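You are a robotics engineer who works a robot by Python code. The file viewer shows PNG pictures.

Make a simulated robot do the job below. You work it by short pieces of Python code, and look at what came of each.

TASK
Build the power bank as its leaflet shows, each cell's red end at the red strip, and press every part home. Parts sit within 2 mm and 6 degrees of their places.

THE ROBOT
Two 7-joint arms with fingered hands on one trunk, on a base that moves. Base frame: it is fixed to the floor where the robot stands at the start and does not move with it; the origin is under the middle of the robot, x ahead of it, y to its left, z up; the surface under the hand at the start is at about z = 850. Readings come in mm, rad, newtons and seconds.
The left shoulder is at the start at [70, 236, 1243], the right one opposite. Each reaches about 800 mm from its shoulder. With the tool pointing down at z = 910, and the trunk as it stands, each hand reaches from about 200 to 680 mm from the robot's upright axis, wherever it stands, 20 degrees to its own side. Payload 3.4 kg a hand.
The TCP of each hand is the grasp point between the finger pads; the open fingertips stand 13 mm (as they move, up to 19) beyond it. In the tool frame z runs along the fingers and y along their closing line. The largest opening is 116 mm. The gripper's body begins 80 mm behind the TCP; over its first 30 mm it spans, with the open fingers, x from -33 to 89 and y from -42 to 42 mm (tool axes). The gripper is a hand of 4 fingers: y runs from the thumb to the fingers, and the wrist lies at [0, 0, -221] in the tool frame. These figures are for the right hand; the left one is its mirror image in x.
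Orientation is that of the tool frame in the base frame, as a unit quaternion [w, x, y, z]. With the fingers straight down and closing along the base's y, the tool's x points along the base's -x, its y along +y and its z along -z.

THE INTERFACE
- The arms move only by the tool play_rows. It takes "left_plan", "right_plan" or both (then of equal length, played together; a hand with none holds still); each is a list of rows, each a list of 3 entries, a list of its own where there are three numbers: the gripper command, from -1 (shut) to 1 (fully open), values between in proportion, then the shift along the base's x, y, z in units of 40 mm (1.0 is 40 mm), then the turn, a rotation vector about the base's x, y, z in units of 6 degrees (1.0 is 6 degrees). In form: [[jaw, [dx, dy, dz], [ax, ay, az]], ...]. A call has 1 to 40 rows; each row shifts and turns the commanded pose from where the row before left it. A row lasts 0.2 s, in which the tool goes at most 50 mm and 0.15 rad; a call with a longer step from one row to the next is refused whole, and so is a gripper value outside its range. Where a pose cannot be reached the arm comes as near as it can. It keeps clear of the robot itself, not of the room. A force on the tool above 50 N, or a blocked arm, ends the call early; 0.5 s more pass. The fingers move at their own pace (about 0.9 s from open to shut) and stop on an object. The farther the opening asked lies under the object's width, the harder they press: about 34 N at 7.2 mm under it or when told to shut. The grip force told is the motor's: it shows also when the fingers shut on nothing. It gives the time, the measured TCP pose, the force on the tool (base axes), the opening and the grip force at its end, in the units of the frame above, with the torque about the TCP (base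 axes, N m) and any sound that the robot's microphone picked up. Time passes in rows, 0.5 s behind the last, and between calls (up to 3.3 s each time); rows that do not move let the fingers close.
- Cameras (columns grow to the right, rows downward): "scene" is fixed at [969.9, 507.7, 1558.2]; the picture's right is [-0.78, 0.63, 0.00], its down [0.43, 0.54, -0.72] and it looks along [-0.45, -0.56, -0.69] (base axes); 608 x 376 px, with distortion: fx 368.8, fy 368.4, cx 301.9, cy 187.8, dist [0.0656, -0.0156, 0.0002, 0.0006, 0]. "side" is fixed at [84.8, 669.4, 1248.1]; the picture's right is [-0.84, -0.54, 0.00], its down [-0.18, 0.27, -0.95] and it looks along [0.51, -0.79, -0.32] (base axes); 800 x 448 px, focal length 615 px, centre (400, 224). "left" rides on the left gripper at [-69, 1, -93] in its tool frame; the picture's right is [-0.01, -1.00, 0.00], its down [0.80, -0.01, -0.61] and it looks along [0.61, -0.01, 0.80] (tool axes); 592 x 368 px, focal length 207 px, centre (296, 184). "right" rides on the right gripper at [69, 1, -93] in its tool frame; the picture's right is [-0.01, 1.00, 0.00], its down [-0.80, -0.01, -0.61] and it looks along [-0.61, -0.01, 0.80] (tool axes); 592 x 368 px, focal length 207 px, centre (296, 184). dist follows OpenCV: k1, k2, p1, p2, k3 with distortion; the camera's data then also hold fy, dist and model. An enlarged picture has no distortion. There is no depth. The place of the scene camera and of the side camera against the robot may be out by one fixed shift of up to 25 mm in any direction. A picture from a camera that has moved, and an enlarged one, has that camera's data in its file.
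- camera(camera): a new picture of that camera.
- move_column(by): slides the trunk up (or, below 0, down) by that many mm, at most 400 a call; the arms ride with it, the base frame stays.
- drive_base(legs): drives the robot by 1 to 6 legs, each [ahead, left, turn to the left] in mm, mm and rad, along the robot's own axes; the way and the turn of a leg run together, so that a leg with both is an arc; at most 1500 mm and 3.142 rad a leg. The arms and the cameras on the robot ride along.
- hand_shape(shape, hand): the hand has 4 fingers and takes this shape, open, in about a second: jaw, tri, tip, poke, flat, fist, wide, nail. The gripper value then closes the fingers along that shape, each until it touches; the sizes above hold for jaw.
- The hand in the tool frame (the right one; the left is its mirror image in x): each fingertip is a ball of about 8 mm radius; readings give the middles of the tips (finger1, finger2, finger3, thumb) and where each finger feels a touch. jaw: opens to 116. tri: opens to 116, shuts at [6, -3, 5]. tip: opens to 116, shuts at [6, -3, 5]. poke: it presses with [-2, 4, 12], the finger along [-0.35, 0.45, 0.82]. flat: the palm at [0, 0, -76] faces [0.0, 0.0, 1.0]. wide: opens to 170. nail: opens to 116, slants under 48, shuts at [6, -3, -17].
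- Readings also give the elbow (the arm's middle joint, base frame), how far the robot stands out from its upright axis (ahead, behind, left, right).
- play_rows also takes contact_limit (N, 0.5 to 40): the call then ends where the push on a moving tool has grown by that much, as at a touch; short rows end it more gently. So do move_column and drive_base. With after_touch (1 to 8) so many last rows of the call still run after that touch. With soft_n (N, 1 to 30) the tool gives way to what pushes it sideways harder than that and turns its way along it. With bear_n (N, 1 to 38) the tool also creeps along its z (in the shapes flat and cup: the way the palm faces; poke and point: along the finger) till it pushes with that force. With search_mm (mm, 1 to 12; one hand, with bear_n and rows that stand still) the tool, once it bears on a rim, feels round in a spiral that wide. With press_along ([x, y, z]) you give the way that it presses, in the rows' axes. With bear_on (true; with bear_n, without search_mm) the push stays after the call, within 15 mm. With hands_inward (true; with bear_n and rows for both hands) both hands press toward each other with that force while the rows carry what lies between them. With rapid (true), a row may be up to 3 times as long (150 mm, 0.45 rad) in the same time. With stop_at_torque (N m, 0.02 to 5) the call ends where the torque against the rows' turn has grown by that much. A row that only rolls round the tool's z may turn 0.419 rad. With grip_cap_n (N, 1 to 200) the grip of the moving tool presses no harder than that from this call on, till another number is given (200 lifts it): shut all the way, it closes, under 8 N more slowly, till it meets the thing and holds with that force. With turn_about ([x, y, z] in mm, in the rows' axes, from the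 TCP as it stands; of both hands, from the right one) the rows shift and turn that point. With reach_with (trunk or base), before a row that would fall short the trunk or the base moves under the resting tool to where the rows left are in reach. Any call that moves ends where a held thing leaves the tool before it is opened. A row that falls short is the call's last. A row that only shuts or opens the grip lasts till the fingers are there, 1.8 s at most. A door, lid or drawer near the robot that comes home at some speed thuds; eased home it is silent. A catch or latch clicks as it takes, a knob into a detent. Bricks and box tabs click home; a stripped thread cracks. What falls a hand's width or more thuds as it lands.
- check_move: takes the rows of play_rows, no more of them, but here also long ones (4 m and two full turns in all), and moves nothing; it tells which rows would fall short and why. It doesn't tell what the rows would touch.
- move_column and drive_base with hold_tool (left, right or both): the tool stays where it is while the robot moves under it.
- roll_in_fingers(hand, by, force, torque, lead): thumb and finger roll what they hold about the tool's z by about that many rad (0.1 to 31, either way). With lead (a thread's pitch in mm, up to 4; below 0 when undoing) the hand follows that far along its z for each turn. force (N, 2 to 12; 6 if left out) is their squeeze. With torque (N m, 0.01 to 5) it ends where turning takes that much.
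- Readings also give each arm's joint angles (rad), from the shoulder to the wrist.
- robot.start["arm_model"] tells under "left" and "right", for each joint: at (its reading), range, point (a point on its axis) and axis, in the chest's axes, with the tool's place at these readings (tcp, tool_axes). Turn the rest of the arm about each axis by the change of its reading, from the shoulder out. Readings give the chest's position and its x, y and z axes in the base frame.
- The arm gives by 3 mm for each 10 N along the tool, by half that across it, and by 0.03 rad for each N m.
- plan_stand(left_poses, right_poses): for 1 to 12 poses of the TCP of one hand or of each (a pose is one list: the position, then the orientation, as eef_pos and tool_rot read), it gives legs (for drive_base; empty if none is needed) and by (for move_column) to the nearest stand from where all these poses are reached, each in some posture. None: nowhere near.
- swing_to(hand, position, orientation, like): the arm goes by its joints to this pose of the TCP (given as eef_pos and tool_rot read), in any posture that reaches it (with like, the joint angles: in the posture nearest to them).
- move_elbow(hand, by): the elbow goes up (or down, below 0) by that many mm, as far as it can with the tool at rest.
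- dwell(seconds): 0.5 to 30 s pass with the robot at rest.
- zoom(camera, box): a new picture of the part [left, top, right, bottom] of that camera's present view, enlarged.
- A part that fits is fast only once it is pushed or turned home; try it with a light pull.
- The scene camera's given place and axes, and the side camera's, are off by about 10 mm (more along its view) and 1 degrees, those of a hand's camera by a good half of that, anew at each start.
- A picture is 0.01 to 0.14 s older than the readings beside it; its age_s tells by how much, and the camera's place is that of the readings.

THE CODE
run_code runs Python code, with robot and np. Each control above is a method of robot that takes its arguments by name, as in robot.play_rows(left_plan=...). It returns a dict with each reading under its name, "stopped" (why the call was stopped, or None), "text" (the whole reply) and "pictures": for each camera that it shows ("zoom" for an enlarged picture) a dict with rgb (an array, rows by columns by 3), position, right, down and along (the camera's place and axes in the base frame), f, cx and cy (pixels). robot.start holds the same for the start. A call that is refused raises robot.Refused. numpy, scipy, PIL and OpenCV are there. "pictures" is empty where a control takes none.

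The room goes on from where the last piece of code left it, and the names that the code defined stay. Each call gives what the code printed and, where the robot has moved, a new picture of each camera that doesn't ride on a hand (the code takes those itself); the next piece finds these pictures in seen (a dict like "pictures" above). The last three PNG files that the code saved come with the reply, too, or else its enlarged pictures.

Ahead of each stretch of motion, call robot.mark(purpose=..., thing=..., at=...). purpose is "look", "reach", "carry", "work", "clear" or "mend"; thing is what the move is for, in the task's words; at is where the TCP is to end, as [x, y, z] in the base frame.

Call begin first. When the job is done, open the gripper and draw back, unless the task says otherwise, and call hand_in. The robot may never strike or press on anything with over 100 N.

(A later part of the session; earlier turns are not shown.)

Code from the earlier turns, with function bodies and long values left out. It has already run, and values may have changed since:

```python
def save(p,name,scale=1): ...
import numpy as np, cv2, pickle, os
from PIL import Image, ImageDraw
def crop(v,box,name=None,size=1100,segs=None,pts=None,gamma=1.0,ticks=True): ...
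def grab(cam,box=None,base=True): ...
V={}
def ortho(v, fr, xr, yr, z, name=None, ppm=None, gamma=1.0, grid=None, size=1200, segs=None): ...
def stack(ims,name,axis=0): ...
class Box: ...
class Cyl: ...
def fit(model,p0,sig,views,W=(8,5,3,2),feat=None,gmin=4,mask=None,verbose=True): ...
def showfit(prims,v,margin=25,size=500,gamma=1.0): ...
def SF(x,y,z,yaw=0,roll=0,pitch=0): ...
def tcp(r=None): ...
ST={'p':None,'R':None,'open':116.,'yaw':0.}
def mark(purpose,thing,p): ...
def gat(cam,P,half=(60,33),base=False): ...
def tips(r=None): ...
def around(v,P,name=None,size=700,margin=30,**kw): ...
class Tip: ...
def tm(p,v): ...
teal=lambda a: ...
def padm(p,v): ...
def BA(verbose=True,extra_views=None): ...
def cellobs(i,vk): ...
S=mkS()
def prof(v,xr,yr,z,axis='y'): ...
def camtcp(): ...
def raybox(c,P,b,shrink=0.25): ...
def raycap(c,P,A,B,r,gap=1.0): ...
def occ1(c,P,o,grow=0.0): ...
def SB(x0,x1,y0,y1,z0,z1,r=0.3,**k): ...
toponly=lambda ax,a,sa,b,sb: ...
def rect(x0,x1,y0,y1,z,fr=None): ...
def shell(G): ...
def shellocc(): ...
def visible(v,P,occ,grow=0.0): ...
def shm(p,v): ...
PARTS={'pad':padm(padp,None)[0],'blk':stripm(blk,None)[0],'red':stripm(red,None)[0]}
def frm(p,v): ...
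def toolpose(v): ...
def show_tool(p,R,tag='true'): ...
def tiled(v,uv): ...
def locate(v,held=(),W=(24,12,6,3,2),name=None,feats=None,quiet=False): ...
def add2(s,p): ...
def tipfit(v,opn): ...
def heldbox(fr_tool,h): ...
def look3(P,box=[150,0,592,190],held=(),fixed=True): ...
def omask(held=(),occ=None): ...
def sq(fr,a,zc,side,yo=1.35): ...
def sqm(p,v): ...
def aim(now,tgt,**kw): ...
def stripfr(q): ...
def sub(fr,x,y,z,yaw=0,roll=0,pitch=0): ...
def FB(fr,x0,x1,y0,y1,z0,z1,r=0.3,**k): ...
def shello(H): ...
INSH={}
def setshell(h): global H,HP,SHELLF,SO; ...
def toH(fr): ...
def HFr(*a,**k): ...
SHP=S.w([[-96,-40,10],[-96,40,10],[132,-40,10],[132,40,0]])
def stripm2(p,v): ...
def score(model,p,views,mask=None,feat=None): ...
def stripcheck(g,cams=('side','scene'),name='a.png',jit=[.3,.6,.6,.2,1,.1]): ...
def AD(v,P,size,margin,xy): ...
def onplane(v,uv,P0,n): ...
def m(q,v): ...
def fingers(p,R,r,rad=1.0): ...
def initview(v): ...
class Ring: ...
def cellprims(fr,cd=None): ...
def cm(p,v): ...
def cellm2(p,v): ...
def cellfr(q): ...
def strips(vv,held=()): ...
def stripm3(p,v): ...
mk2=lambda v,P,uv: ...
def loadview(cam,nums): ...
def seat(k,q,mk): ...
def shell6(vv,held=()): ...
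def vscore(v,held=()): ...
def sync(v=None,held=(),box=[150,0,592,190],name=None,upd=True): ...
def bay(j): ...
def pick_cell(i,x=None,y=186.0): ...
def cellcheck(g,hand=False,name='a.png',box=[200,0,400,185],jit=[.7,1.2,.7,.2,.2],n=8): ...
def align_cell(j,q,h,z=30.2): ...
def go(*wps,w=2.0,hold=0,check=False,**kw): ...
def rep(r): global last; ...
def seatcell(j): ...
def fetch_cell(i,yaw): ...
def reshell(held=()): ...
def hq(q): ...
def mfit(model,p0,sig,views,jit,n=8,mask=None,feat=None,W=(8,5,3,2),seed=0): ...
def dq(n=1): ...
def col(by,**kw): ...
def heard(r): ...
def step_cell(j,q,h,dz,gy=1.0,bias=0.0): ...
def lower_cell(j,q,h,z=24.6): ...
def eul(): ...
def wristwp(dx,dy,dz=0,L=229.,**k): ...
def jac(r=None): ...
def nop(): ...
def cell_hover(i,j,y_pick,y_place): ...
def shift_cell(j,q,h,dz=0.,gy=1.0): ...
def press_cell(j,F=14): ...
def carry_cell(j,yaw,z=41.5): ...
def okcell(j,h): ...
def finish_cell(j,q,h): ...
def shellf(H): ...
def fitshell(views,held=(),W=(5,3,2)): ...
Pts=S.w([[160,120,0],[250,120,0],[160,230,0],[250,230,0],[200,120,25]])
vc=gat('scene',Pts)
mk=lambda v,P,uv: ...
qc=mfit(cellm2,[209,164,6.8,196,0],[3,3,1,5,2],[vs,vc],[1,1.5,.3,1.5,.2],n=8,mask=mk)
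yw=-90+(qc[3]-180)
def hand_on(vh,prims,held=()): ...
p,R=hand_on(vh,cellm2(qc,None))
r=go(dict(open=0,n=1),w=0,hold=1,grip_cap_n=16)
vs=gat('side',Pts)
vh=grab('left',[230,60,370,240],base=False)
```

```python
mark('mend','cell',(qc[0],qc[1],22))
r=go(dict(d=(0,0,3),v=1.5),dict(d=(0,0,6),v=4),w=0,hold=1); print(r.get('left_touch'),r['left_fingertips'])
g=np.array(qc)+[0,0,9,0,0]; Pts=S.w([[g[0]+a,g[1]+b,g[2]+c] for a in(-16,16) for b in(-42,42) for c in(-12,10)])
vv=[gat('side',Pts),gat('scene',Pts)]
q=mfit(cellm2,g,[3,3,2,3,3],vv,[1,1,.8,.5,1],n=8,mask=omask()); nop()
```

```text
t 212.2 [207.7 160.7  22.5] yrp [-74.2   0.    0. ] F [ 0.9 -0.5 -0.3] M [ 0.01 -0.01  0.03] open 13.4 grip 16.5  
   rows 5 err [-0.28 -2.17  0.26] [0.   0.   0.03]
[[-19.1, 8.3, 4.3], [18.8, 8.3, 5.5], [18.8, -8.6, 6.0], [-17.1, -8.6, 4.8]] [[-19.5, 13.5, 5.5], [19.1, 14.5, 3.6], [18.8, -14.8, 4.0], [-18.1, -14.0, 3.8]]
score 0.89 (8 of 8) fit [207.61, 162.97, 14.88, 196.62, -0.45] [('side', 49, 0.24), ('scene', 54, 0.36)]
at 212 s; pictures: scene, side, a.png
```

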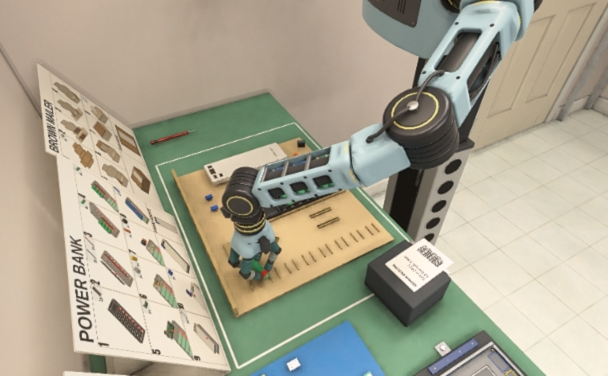

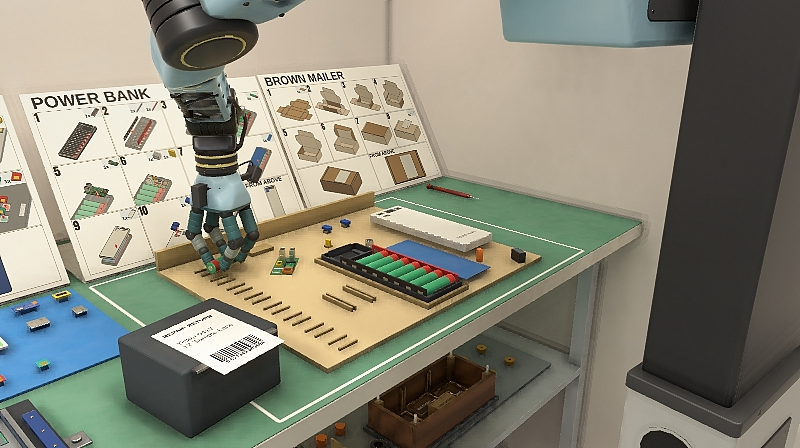

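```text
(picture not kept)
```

```python
b=bay(7); p=S.l(ST['p']); mark('carry','cell',(b[0],b[1],41.5)); CY=2.5
go(dict(p=(p[0],p[1]-3,57),v=16),dict(p=(b[0],b[1]+CY+7,60),yaw=89.3,v=35),dict(p=(b[0],b[1]+CY+3,45.5),v=7),dict(p=(b[0],b[1]+CY,41.5),n=3),hold=1)
g=[bay(7)[0],bay(7)[1],34,0,0]; reshell(cellm2(g,None)[:1])
q,h=cellcheck(g,jit=[1.2,2,1,.2,.2],n=14)
```

```text
t 219.6 [77.  -0.1 39.5] yrp [89.1 -0.   0.5] F [-0.5 -0.1 -0.6] M [ 0.02 -0.01  0.01] open 13.4 grip 16.1  
   rows 31 err [-0.43 -2.05 -2.04] [-0.04  0.48 -0.24]
score 0.82 (4 of 4) fit [-0.15, -0.43, -0.04] [('side', 156, 0.26), ('scene', 155, 0.25)]
score 0.88 (13 of 14) fit [77.27, 0.34, 31.38, -0.64, 0.18] [('side', 45, 0.22), ('scene', 55, 0.25)]
in shell [77.42  0.83 31.38 -0.59  0.18  0.  ]
at 220 s; pictures: scene, side, a.png
```

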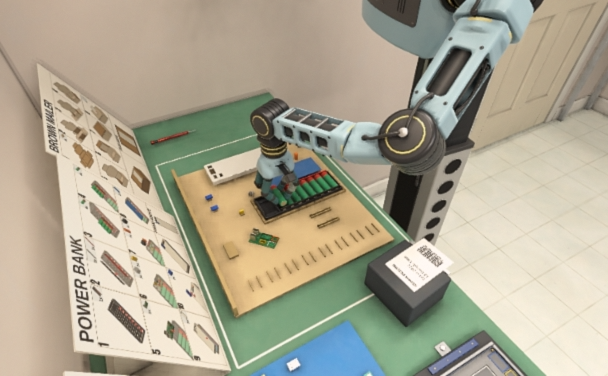

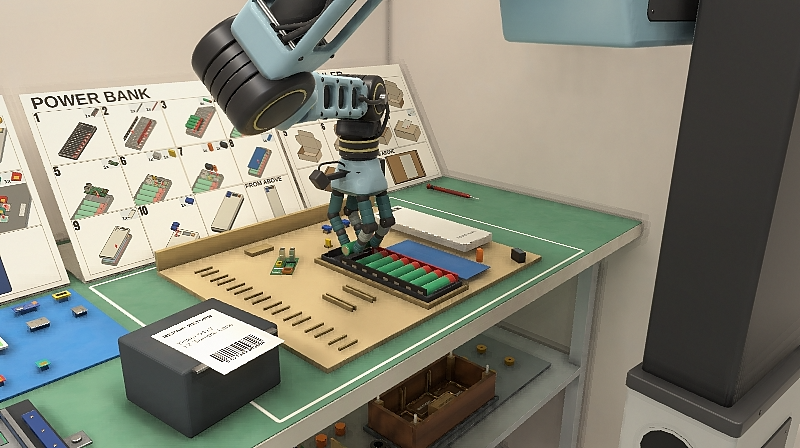

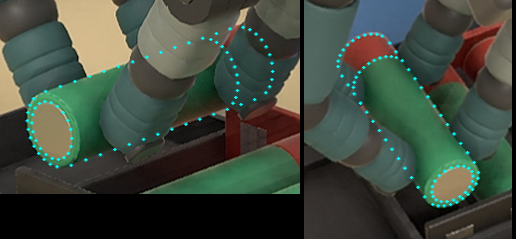

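```python
q,h=finish_cell(7,q,h)
```

```text
t 220.3 [75.3  1.4 39.3] yrp [89.1 -0.   0.5] F [-0.   0.7 -0.9] M [0.03 0.   0.03] open 13.4 grip 16.7  
   rows 3 err [-2.46  0.23 -0.86] [-0.04  0.48 -0.72]
220.3 [-3  0 -1  2 -4 -2  3]
score 0.88 (5 of 5) fit [76.4, 0.33, 30.63, -0.52, 0.08] [('side', 45, 0.18), ('scene', 60, 0.25)]
in shell [76.55  0.82 30.63 -0.48  0.08  0.  ]
t 220.9 [76.2 -1.  39.1] yrp [89.1 -0.   0.5] F [0.4 0.5 0.1] M [-0.02 -0.01  0.02] open 13.4 grip 15.7  
   rows 2 err [-2.71 -1.4  -0.75] [-0.04  0.48 -0.72]
220.9 [ 1 -4  0 -4  2  0  0]
score 0.84 (6 of 6) fit [76.31, -0.18, 30.58, -0.4, 0.16] [('side', 43, 0.2), ('scene', 59, 0.45)]
in shell [76.46  0.31 30.58 -0.36  0.16  0.  ]
t 221.3 [77.2 -0.2 37.8] yrp [89.1 -0.   0.5] F [-0.1 -0.6 -1. ] M [-0.03 -0.   -0.01] open 13.4 grip 15.4  
   rows 2 err [-2.97 -0.34 -1.76] [-0.04  0.48 -0.72]
221.3 [ 2 -2  0 -7  0 -2 -5]
score 0.88 (6 of 6) fit [77.67, -0.44, 30.1, -0.46, 0.13] [('side', 43, 0.19), ('scene', 60, 0.26)]
in shell [77.82  0.05 30.1  -0.42  0.13  0.  ]
t 224.4 [77.3 -0.2 37.9] yrp [89.1 -0.   0.5] F [ 0.   0.1 -0.1] M [ 0.03 -0.05 -0.02] open 0.1 grip 15.8  
   rows 6 err [-2.87 -0.32 -1.66] [-0.04  0.48 -0.72]
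t 226.2 [78.8  0.7 32.1] yrp [89.4  0.5  0.6] F [0.2 0.5 1.9] M [ 0.06  0.02 -0.02] open 0.1 grip 6.5 STOP stopped in row 7 (left hand): the force on the tool changed by as much as was asked; the c ['heard: snap']
at 226 s; pictures: scene, side, a.png
```

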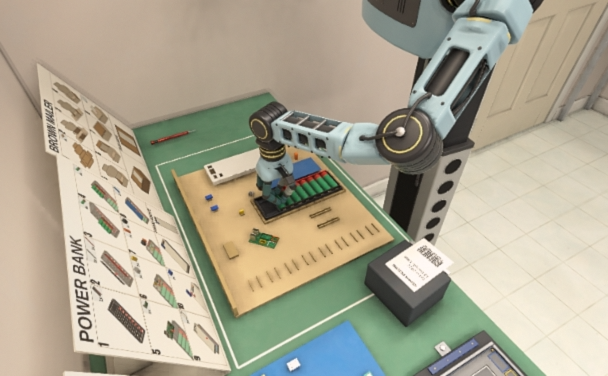

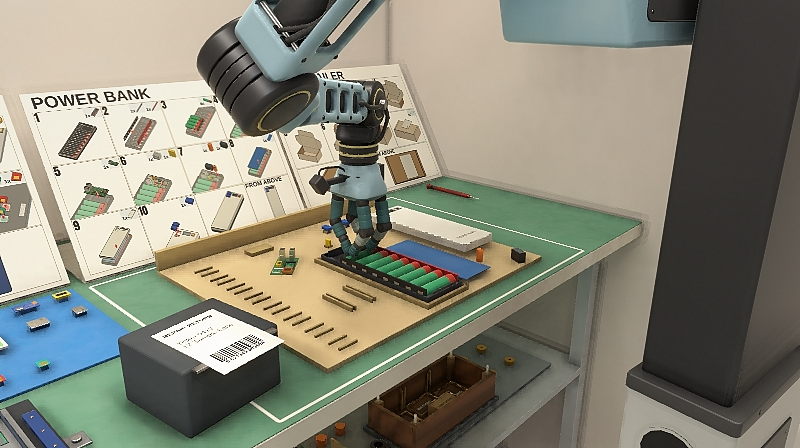

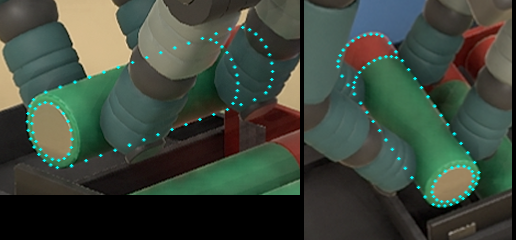

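```python
def pcbm0(p,v): return [Box(SF(p[0],p[1],p[2]-p[6]/2,p[3]),[p[4]/2,p[5]/2,p[6]/2],0.2,step=2)]
VP=[V[k] for k in('side0','scene0','left1','right0','right1','left2')]
pq=fit(pcbm0,[158.6,87.7,-0.8,-137.6,34,65.3,1.6],[1,1,1,1,1,1,.5],VP,W=(6,4,3,2))
PF=SF(pq[0],pq[1],pq[2],pq[3])
stack([ortho(V[k],PF,(-24,24),(-38,46),0,ppm=8.5) for k in('left1','scene0','right0','side0')],'a.png',1)
stack([ortho(V[k],PF,(-24,24),(5,40),21,ppm=8.5) for k in('left1','scene0','right0','side0')],'b.png',1);
```

```text
fit [158.81, 87.74, -1.06, -137.7, 33.85, 65.81, 1.6] [('side', 96, 0.32), ('scene', 91, 0.16), ('left', 96, 0.46), ('right', 96, 0.09), ('right', 74, 0.2), ('left', 39, 0.82)]
at 226 s; pictures: a.png, b.png
```

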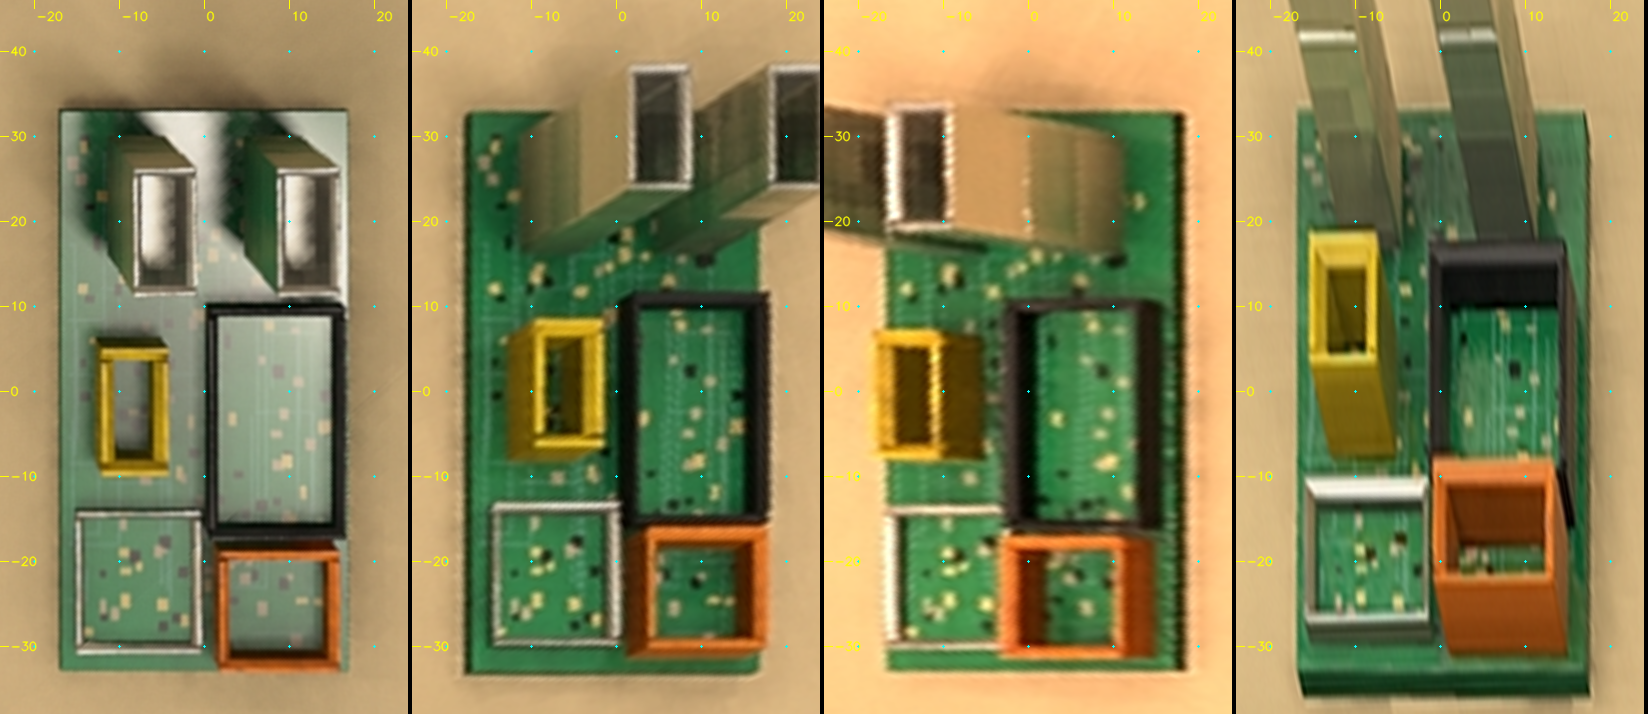

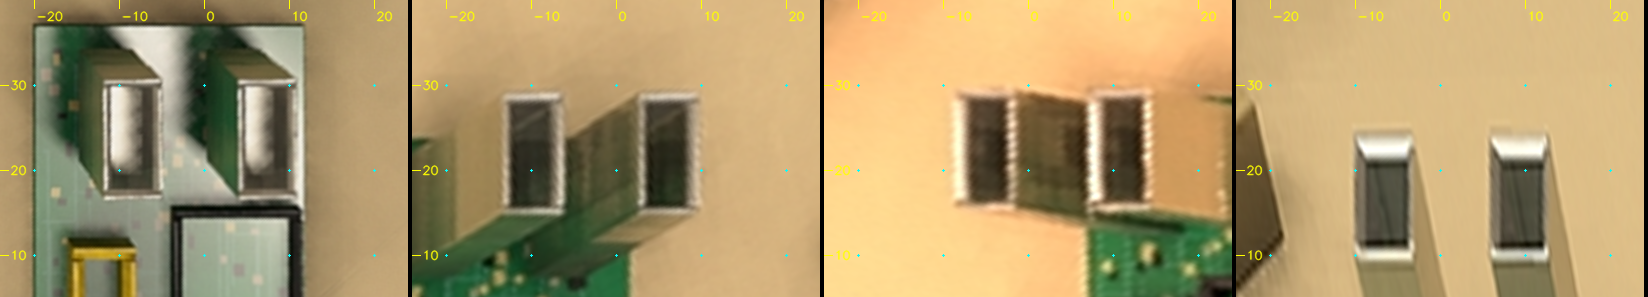

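```python
def sockm(p,v,fr=None): return [FB(fr or PF,p[0]-p[2],p[0]+p[2],p[1]-p[3],p[1]+p[3],0,p[4],0.2,step=1.5,skip=lambda ax,a,sa,b,sb: ax!=2 and sb<0)]
SOCK={}
VP5=VP[:5]
for k,g in dict(usb1=[-8,23,3.6,7,18],usb2=[8,23,3.6,7,18],yel=[-9.5,-1,4,7.2,6],blk=[7.8,-3,8.1,13.6,3],org=[7.8,-24,7.3,7.3,5],hs=[-8,-22,7.4,8.4,1.5]).items():
    print(k,end=' '); SOCK[k]=mfit(sockm,g,[1,1,1,1,2],VP5,[.3,.3,.2,.2,.6],n=4,W=(5,3,2))
stack([showfit(sum([sockm(q_,None) for q_ in SOCK.values()],[]),V[k],size=520) for k in('side0','scene0','left1')],'a.png',1)
def boxm(p,v): return [Box(SF(p[0],p[1],-2.4+p[5]/2,p[2]),[p[3]/2,p[4]/2,p[5]/2],0.3,step=1.5)]
stack([stack([ortho(V[k],S,(x-20,x+20),(y-20,y+20),z,ppm=6.5) for k in ks],None,1) for x,y,z,ks in [(128,-58,10,('left1','left2','scene0','right0','side0')),(174,-8,13,('left1','right1','scene0','right0','side0')),(-88,-185,17,('left0','right1','scene0','right0','side0')),(229,-55,13,('left1','right1','scene0','right0','side0'))]],'b.png');
```

```text
usb1 score 0.66 (4 of 4) fit [-7.97, 23.09, 3.53, 6.99, 17.52] [('side', 35, 0.52), ('scene', 35, 0.44), ('left', 35, 0.32), ('right', 34, 0.78), ('right', 33, 0.44)]
usb2 score 0.75 (3 of 4) fit [8.09, 22.97, 3.46, 7.07, 17.57] [('side', 35, 0.19), ('scene', 35, 0.32), ('left', 35, 0.24), ('right', 35, 0.28), ('right', 26, 0.43)]
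yel score 0.87 (4 of 4) fit [-8.89, -0.99, 3.87, 7.44, 5.12] [('side', 20, 0.37), ('scene', 20, 0.22), ('left', 20, 0.17), ('right', 20, 0.39), ('right', 20, 0.9)]
blk score 0.73 (3 of 4) fit [8.07, -3.63, 7.97, 14.19, 2.88] [('side', 32, 0.17), ('scene', 32, 0.19), ('left', 32, 0.23), ('right', 32, 0.69), ('right', 32, 0.38)]
org score 0.88 (4 of 4) fit [8.03, -24.41, 6.97, 6.95, 4.2] [('side', 22, 0.2), ('scene', 22, 0.24), ('left', 22, 0.29), ('right', 22, 0.01), ('right', 22, 0.25)]
hs score 0.90 (1 of 4) fit [-7.29, -22.03, 6.71, 8.38, 1.6] [('side', 22, 0.11), ('scene', 23, 0.24), ('left', 23, 0.23), ('right', 23, 0.21), ('right', 23, 0.25)]
at 226 s; pictures: a.png, b.png
```

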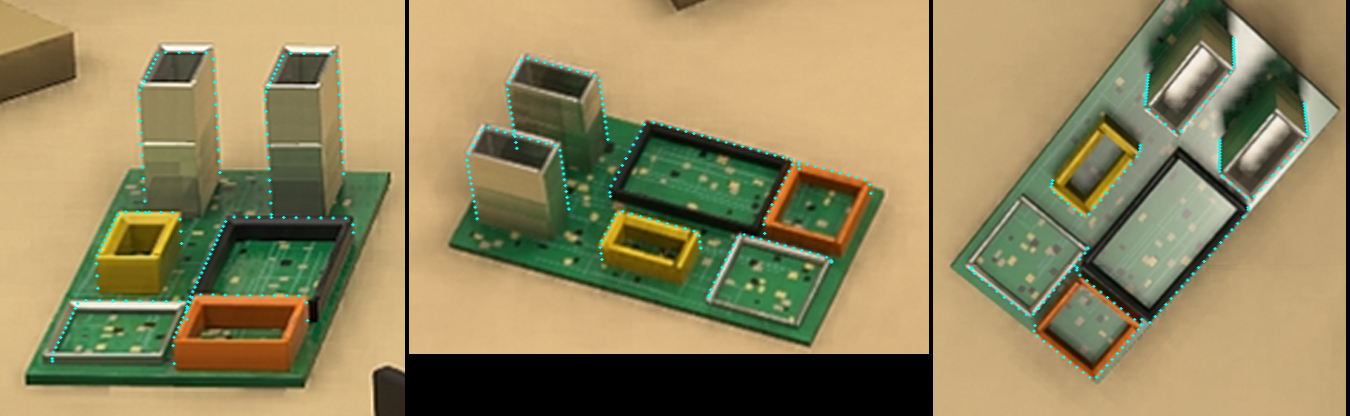

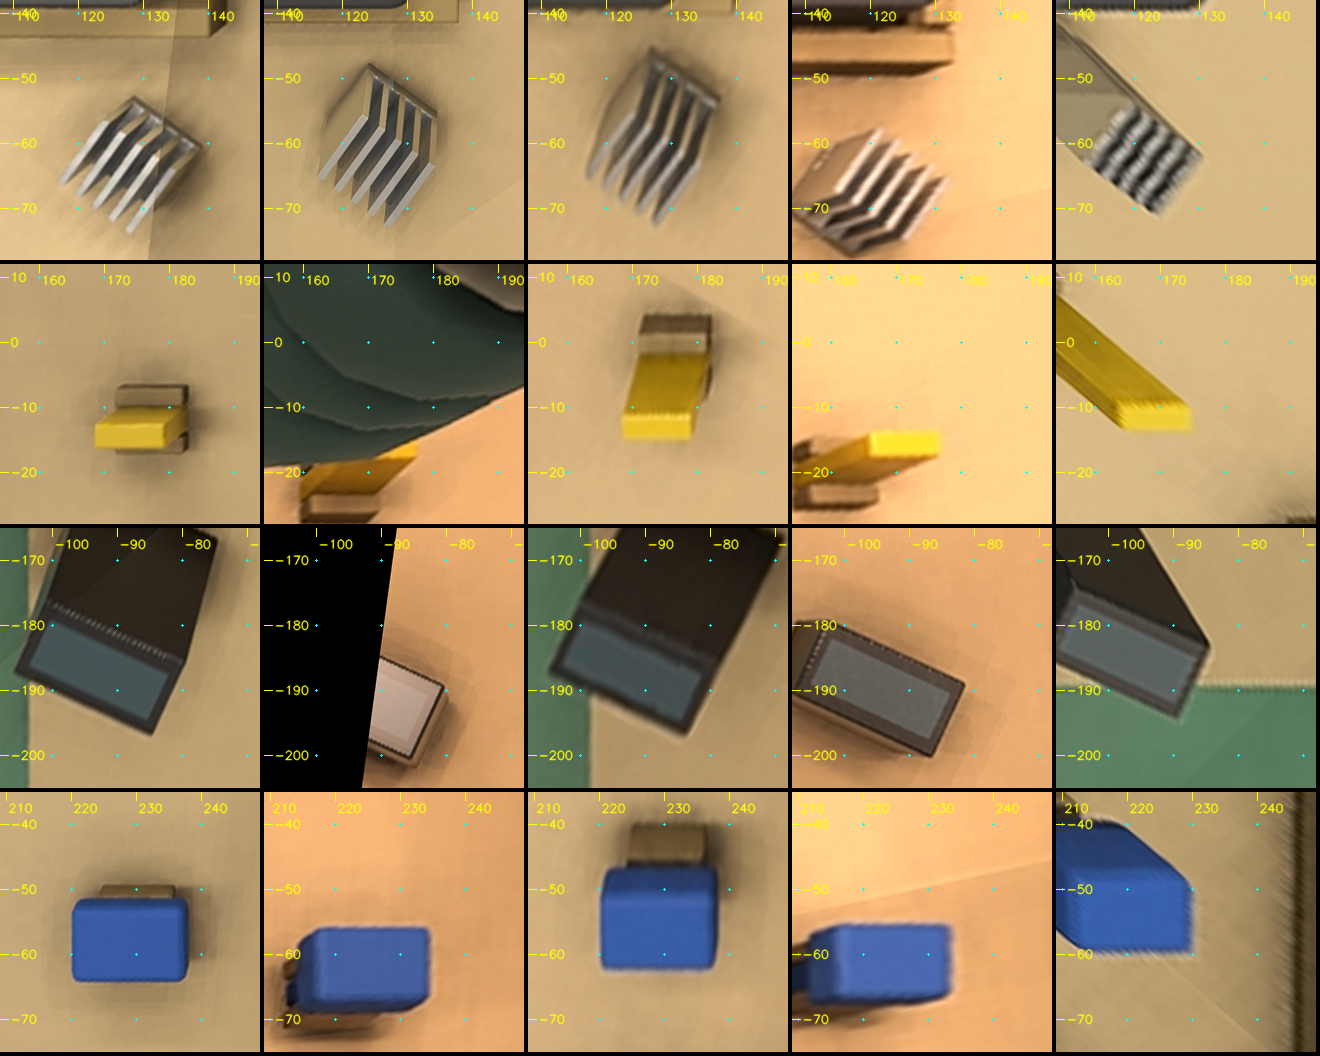

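```python
ZT=-2.45
def boxm(p,v): return [Box(SF(p[0],p[1],ZT+p[5]/2,p[2]),[p[3]/2,p[4]/2,p[5]/2],0.3,step=1.5)]
def K(*a): return [V[k] for k in a]
above=lambda z:(lambda v,P,uv: S.l(P)[:,2]>z)
print('fuse',end=' '); fuse=mfit(boxm,[173,-14.3,0,10.5,4,13.8],[2,2,3,1,1,2],K('side0','scene0','left1','right0'),[.5,.5,1,.3,.3,.5],n=6,mask=above(1.8))
print('disp',end=' '); disp=mfit(boxm,[-93,-188,-25,24,12,17],[2,2,3,1,1,2],K('side0','scene0','left0','right0'),[.5,.5,1,.3,.3,.5],n=6)
print('hs',end=' '); hsk=mfit(boxm,[124.5,-65,-35,14,12,11],[2,2,3,1,1,2],K('side0','scene0','left1','left2','right0','right1'),[.5,.5,1,.3,.3,.5],n=8)
def butm(p,v): return [Cyl(SF(p[0],p[1],ZT+p[3]/2),p[2]/2,p[3]/2,0.8)]
print('but',end=' '); but=mfit(butm,[-50.2,-143.3,10,19.5],[2,2,1,2],K('side0','scene0','left0','right0','right1'),[.5,.5,.3,.5],n=5)
def capm(p,v): return [Box(SF(p[0],p[1],p[2]-p[6]/2,p[3]),[p[4]/2,p[5]/2,p[6]/2],1.0,step=1.5)]
caps=[mfit(capm,[228,y,11,0,17.5,12.5,5],[2,2,2,3,1,1,2],K('side0','scene0','left1','right0','right1'),[.5,.5,.5,1,.3,.3,.5],n=6) for y in(-59,-104)]
def lidm(p,v): return [Box(SF(p[0],p[1],p[2]-p[6]/2,p[3]),[p[4]/2,p[5]/2,p[6]/2],1.0,step=4,skip=lambda ax,a,sa,b,sb: ax==2)]
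lid=mfit(lidm,[91,-183,19,0,226,78.6,14],[3,3,3,1,2,1,2],K('side0','scene0','left0','left1','right0','right1'),[1,1,1,.1,.3,.3,.5],n=6,W=(14,8,5,3,2))
v=V['side0']
stack([showfit(m_(q_,v),v,size=260,margin=12) for m_,q_ in((boxm,fuse),(boxm,disp),(boxm,hsk),(butm,but),(capm,caps[0]))],'a.png',1)
LF=SF(lid[0],lid[1],lid[2],lid[3])
stack([ortho(V[k],LF,(65,118),(-42,42),0,ppm=7.5) for k in('left1','scene0','right1')],'b.png',1)
stack([ortho(V[k],S,(84,134),(-42,42),4,ppm=7.5,gamma=0.6) for k in('left2','right1','left1')],'c.png',1);
```

```text
fuse score 0.95 (6 of 6) fit [173.3, -15.03, -0.27, 10.72, 3.73, 13.61] [('side', 21, 0.24), ('scene', 21, 0.26), ('left', 21, 0.26), ('right', 21, 0.02)]
disp score 0.86 (6 of 6) fit [-93.69, -189.74, -24.81, 23.77, 12.95, 16.84] [('side', 68, 0.41), ('scene', 68, 0.26), ('left', 68, 0.22), ('right', 68, 0.3)]
hs score 0.69 (5 of 8) fit [124.63, -65.63, -36.43, 12.84, 12.19, 10.59] [('side', 46, 0.2), ('scene', 46, 0.24), ('left', 46, 0.47), ('left', 46, 0.63), ('right', 46, 0.25), ('right', 46, 0.3)]
but score 0.89 (5 of 5) fit [-50.53, -142.87, 10.84, 20.2] [('side', 50, 0.25), ('scene', 50, 0.24), ('left', 50, 0.15), ('right', 50, 0.22), ('right', 50, 0.24)]
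score 0.89 (6 of 6) fit [228.33, -59.95, 10.07, 0.08, 17.77, 11.69, 5.57] [('side', 42, 0.26), ('scene', 42, 0.24), ('left', 42, 0.28), ('right', 42, 0.23), ('right', 42, 0.23)]
score 0.83 (6 of 6) fit [228.32, -104.92, 9.98, 0.02, 17.71, 11.7, 5.9] [('side', 42, 0.32), ('scene', 42, 0.24), ('left', 42, 0.27), ('right', 42, 0.25), ('right', 42, 0.25)]
score 0.83 (6 of 6) fit [90.49, -181.44, 18.75, -0.37, 226.16, 78.56, 13.6] [('side', 98, 0.34), ('scene', 98, 0.22), ('left', 41, 0.23), ('left', 79, 1.16), ('right', 98, 0.15), ('right', 98, 0.22)]
at 226 s; pictures: a.png, b.png, c.png
```

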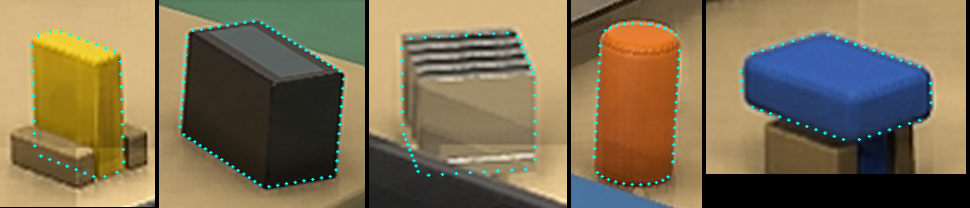

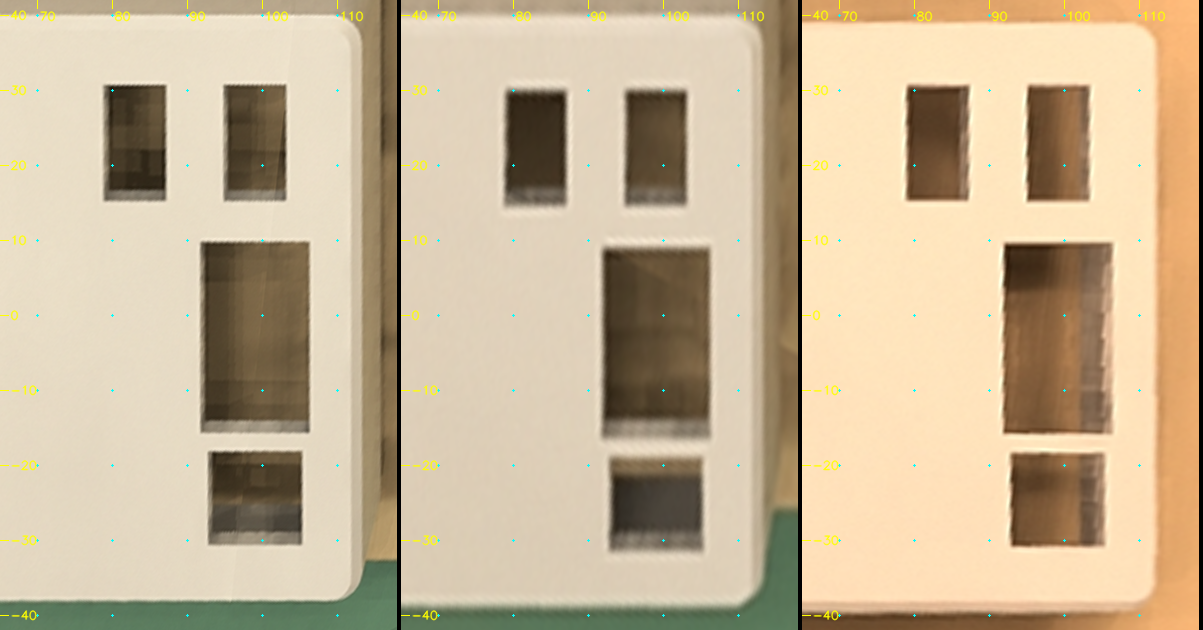

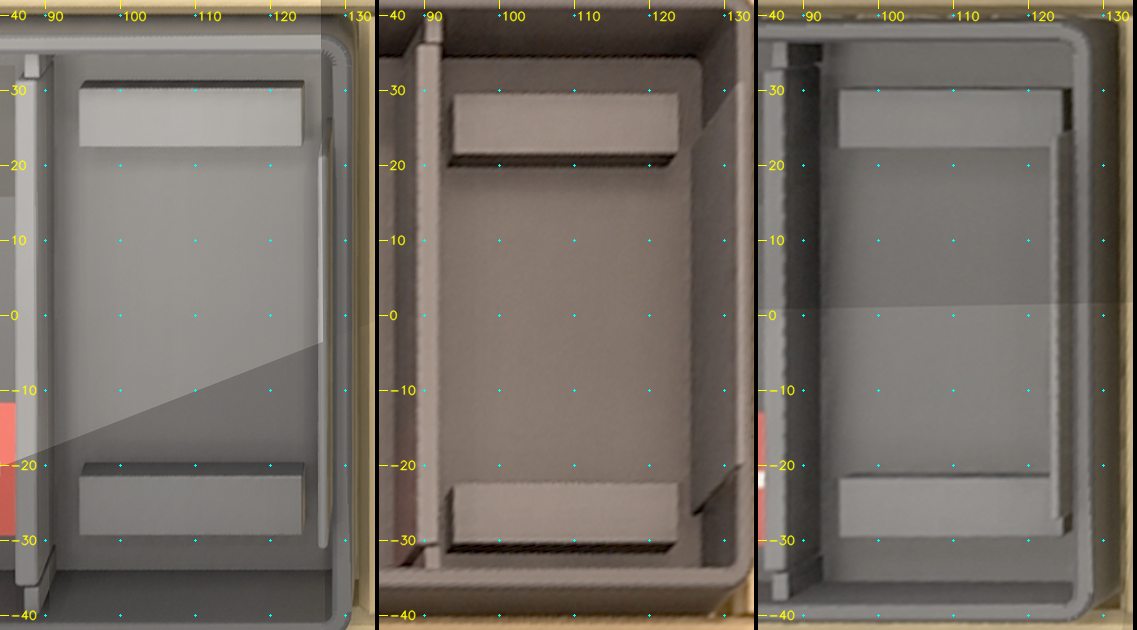

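```python
vv=[gat('side',np.r_[SHP,SHP+[0,0,15]]),gat('scene',np.r_[SHP,SHP+[0,0,15]])]; fitshell(vv)
sq_=strips(vv)
for j in range(6):
    me=PARTS.pop('c%d'%j); b=bay(j)
    qq=fit(cellm2,[b[0],b[1],9.2,0,0],[1,1,1,.01,.01],vv,W=(5,3,2),mask=omask(),gmin=2,verbose=False); print(j,hq(qq)[:3]-[22.2*(j-3.5),0,0]); PARTS['c%d'%j]=me
ortho(vv[1],H,(-100,135),(-45,45),14,'a.png',ppm=4.5,gamma=0.8);
```

```text
score 0.83 (4 of 4) fit [-0.05, -0.43, -0.04] [('side', 132, 0.26), ('scene', 152, 0.25)]
score 0.82 (5 of 5) fit [-0.17, -37.57, 10.22, 0.21, -14.94, -0.06] [('side', 48, 0.14), ('scene', 31, 0.4)]
red in shell [ -0.09 -37.14  10.22   0.25 -14.94  -0.06]
score 0.93 (5 of 5) fit [-0.06, 34.16, 10.09, -0.08, -2.76, 0.01] [('side', 79, 0.21), ('scene', 95, 0.26)]
blk in shell [-0.03 34.59 10.09 -0.04 -2.76  0.01]
0 [-0.1  -0.09  9.36]
1 [-0.09 -0.14  9.28]
2 [-0.05 -0.12  9.28]
3 [-0.03 -0.11  9.26]
4 [-0.01 -0.09  9.27]
5 [-0.09  0.01  9.32]
at 226 s; pictures: a.png
```

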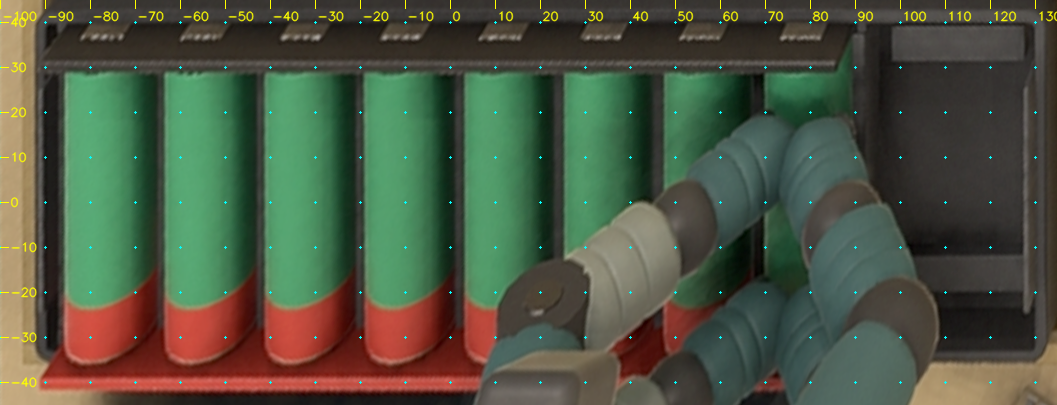

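```python
for k,y in (('red',-34.95),): pass
PARTS['red']=INSH['red'](H); PARTS['blk']=INSH['blk'](H)
ST['p']=ST['p']+S.R@np.array([-1.5,0,-0.5])
gp=S.l(PF.w([8,23,15])); print(gp)
mark('reach','circuit board',(gp[0],gp[1],65))
p=S.l(ST['p'])
go(dict(p=(p[0],p[1],50),v=16),dict(p=(gp[0],gp[1],65),yaw=42.3,roll=0,pitch=0,open=40))
r=rep(robot.hand_shape(shape='tip',hand='left')); ST['open']=116; print(r['left_fingertips'])
r=go(dict(p=(gp[0]+2,gp[1]+6,46),open=24,v=10),hold=2); print(r['left_fingertips'])
T=tips(); Pk=np.r_[T,T+[0,0,70],T-[0,0,45]]
vs=gat('side',Pk); vc=gat('scene',Pk)
pic=robot.camera(camera='left')['pictures']['left']; save(pic,'b.png',1.6)
stack([around(vs,Pk,size=650,margin=40,gamma=0.8),around(vc,Pk,size=650,margin=40,gamma=0.8)],'a.png',1);
```

```text
[168.37  65.34  13.94]
t 228.6 [168.9  66.   63.8] yrp [42.   0.6  0.1] F [-0.1 -0.1 -0.6] M [ 0.03 -0.    0.  ] open 39.4 grip 0.1  
   rows 9 err [ 0.54  0.62 -1.24] [ 0.57  0.15 -0.31]
t 229.5 [168.9  65.7  63.7] yrp [42.   0.5  0.2] F [ 0.4 -0.8  0.6] M [-0.02 -0.02 -0.01] open 115.8 grip 0.1  
[[-18.9, 63.9, 4.6], [19.3, 64.2, 5.1], [19.0, -65.6, 4.8], [-18.0, -64.5, 5.2]]
t 231.7 [172.   70.6  43.4] yrp [42.   0.5  0.2] F [-0.  -0.1  0. ] M [ 0.03  0.01 -0.04] open 22.8 grip 0.1  
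   rows 8 err [ 1.62 -0.71 -2.64] [ 0.52  0.25 -0.31]
[[-18.4, 16.7, 3.7], [18.1, 17.3, 3.7], [18.6, -17.5, 3.6], [-18.1, -17.8, 4.2]]
at 232 s; pictures: scene, side, b.png, a.png
```

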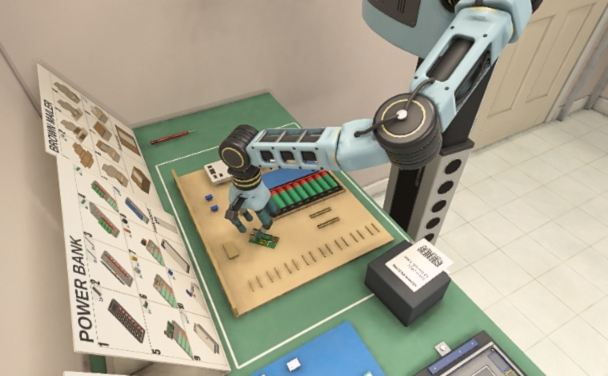

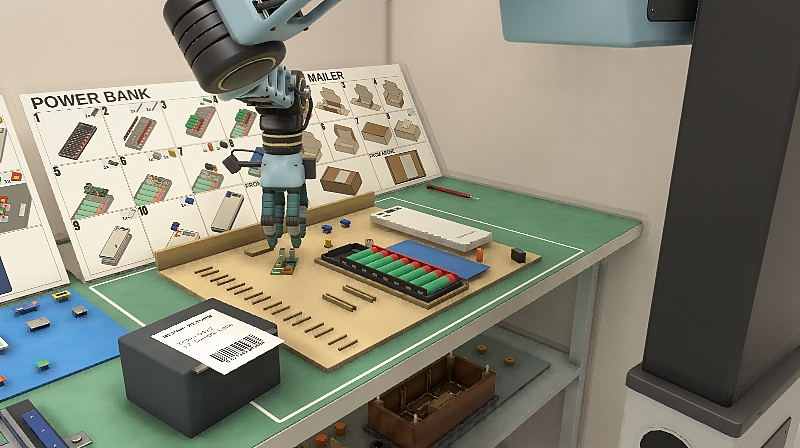

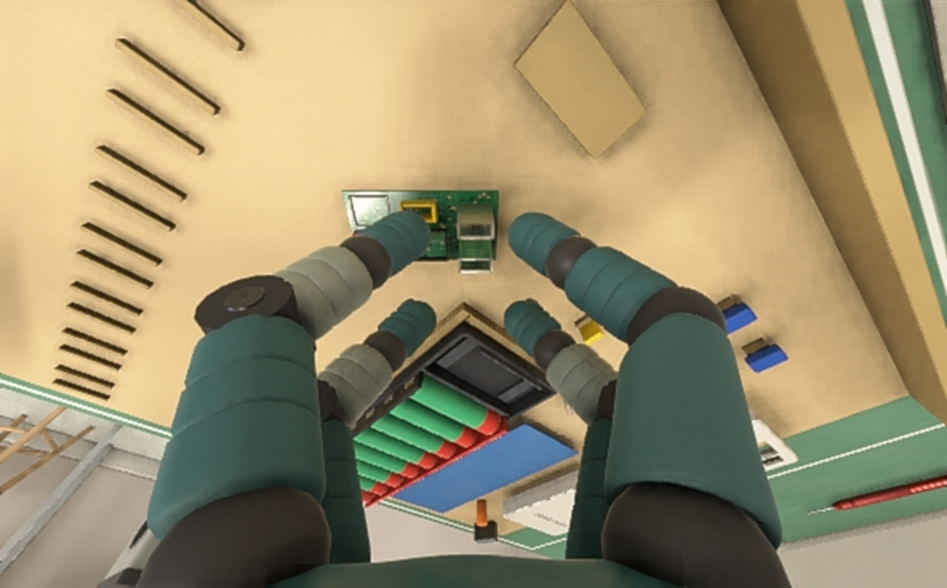

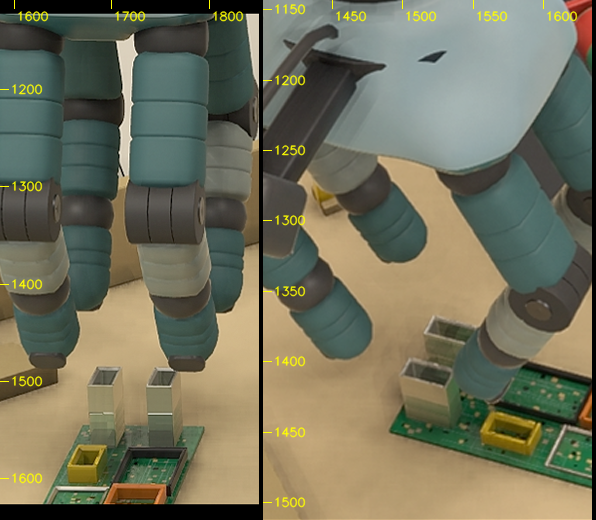

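```python
import inspect
import dis
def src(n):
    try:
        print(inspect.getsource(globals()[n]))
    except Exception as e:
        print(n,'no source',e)
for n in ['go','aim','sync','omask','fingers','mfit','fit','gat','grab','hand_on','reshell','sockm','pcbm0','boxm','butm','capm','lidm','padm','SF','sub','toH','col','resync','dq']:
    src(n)
```

```text
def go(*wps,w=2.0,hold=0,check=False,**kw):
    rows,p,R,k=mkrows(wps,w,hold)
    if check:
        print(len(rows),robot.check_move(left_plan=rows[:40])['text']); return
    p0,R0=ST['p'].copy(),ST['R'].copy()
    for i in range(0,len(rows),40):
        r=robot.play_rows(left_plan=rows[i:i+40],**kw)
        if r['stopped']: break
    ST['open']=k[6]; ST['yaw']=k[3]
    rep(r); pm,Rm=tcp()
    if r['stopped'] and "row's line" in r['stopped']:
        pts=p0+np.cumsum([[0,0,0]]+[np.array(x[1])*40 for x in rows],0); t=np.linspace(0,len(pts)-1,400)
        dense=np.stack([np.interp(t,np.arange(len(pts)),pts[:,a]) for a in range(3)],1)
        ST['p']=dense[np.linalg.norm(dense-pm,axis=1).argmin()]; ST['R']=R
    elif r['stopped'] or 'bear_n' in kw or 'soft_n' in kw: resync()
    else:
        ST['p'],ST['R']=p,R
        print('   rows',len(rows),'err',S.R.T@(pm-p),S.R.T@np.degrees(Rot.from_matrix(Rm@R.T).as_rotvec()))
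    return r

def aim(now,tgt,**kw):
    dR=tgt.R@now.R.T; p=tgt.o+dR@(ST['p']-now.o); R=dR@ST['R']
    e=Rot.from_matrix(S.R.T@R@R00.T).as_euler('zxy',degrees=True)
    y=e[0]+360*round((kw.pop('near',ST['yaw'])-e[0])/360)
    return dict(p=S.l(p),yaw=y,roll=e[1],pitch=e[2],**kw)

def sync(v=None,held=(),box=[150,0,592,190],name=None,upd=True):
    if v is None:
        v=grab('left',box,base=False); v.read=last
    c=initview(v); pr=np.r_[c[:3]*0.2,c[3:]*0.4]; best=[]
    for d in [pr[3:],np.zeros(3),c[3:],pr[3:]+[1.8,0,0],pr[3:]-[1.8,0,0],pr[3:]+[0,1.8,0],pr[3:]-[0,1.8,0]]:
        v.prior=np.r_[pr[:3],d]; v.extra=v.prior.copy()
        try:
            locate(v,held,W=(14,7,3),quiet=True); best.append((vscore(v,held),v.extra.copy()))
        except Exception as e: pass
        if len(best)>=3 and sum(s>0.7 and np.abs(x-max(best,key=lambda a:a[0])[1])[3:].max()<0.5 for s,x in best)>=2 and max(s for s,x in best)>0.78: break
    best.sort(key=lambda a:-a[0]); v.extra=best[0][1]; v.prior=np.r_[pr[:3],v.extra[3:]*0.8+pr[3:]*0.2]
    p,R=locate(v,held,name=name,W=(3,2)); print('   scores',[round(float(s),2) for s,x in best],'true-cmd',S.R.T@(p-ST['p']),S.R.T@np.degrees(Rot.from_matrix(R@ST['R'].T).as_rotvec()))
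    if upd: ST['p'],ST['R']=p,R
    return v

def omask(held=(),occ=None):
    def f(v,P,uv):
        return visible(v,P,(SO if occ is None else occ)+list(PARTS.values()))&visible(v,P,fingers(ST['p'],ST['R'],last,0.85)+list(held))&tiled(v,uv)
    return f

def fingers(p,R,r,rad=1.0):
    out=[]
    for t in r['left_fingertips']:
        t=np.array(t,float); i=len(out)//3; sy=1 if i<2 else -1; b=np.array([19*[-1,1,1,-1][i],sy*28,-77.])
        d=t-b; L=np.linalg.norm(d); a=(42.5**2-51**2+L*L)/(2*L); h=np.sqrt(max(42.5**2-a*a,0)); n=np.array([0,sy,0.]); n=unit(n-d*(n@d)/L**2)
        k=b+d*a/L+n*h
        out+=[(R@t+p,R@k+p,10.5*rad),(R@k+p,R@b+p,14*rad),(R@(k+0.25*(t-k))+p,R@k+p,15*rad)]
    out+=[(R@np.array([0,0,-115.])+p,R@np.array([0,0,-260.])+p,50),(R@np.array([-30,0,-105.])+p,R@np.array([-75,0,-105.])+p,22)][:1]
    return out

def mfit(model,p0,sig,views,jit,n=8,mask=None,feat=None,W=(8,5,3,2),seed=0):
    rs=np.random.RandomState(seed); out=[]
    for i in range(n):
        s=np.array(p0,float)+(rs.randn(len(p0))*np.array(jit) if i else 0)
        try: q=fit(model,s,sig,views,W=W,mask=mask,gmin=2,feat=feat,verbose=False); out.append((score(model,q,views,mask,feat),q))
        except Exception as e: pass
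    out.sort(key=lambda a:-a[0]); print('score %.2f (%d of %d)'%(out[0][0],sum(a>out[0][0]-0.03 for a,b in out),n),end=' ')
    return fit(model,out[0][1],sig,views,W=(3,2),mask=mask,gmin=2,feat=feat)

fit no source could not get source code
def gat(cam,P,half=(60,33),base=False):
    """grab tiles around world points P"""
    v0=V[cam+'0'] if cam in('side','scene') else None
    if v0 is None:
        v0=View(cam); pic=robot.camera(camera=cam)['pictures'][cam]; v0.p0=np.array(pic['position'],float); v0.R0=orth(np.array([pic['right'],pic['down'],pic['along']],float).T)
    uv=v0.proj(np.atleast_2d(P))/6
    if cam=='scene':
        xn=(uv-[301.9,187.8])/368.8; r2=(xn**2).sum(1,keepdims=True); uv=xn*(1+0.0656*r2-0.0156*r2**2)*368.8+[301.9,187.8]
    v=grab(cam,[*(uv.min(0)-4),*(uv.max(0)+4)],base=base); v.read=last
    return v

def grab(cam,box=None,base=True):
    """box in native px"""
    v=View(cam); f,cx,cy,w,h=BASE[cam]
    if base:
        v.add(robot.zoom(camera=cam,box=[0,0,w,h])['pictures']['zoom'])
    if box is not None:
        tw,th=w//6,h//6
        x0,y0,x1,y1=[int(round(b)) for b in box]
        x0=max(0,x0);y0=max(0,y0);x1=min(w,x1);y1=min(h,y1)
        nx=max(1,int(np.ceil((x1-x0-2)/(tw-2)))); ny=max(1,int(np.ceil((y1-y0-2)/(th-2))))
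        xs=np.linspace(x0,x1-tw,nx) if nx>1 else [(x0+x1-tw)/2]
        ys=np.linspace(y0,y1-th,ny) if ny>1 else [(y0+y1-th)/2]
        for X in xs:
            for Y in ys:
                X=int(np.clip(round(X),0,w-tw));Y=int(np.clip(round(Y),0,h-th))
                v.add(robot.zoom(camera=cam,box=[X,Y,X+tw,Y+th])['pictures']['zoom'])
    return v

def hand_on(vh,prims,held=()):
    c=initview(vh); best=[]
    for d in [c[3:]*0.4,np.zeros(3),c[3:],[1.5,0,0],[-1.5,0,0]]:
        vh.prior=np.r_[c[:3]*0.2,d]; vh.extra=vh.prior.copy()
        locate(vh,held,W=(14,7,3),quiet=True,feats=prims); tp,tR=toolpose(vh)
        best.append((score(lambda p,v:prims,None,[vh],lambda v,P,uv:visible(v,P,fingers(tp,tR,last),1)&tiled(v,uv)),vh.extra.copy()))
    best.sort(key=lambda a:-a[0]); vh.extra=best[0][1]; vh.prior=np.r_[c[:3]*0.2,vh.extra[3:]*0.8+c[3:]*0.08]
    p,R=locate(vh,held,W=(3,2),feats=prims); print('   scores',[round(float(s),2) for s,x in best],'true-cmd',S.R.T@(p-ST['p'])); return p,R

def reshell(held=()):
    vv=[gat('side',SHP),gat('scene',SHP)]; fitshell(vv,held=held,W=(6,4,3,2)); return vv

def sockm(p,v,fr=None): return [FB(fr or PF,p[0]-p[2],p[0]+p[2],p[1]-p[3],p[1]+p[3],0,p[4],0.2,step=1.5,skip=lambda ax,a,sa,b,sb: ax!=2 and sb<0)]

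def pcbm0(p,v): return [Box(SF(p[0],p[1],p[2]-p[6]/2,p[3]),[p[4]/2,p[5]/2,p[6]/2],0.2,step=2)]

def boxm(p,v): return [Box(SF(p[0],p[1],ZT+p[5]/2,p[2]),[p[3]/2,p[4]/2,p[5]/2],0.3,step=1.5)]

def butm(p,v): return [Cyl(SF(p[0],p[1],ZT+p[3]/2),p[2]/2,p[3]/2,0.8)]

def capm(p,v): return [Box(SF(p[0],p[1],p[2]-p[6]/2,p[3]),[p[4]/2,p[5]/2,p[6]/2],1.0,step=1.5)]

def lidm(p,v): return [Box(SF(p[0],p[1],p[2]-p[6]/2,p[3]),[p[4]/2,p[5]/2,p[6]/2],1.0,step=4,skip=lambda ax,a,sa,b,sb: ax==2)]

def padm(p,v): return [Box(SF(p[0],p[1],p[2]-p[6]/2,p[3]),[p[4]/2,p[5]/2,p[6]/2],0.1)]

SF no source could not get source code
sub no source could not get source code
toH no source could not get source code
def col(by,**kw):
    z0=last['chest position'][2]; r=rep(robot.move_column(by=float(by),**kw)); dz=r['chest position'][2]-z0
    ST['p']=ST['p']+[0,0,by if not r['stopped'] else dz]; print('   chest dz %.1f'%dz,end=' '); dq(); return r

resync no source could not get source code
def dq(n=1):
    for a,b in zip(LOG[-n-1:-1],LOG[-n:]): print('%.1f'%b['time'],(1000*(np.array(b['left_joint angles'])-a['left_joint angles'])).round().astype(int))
at 232 s; pictures: none, as the robot has not moved
```

```python
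print(SOCK); print(PF.o, S.l(PF.o)); print(list(PARTS.keys()))
Pb=np.array([PF.w([sx*25,sy*40,z]) for sx in(-1,1) for sy in(-1,1) for z in(-2,60)])
vs=gat('side',Pb); vc=gat('scene',Pb)
i1=around(vs,Pb,size=800); i2=around(vc,Pb,size=800)
stack([i1,i2],'a.png',axis=1)
vh=grab('left',None,base=True); crop(vh,[0,0,592*6,368*6],'b.png',size=1200)
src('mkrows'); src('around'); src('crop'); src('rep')
```

```text
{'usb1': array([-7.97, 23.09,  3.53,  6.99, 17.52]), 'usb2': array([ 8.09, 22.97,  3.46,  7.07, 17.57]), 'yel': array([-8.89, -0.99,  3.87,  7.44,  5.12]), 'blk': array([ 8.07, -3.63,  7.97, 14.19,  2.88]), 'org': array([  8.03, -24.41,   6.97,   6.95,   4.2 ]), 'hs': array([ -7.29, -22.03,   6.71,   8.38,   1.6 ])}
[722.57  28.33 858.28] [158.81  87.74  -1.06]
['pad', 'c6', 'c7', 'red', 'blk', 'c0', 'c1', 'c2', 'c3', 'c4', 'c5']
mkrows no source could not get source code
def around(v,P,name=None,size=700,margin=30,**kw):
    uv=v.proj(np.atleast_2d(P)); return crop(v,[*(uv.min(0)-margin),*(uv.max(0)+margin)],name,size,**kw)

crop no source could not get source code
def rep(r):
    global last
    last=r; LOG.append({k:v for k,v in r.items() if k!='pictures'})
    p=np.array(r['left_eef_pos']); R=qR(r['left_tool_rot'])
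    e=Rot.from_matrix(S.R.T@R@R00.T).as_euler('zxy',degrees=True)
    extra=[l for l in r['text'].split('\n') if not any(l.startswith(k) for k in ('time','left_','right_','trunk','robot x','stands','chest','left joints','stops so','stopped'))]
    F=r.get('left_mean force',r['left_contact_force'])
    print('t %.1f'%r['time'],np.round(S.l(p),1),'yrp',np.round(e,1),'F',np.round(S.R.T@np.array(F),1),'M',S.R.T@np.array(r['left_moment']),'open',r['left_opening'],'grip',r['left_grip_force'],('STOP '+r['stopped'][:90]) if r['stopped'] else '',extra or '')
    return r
at 232 s; pictures: a.png, b.png
```

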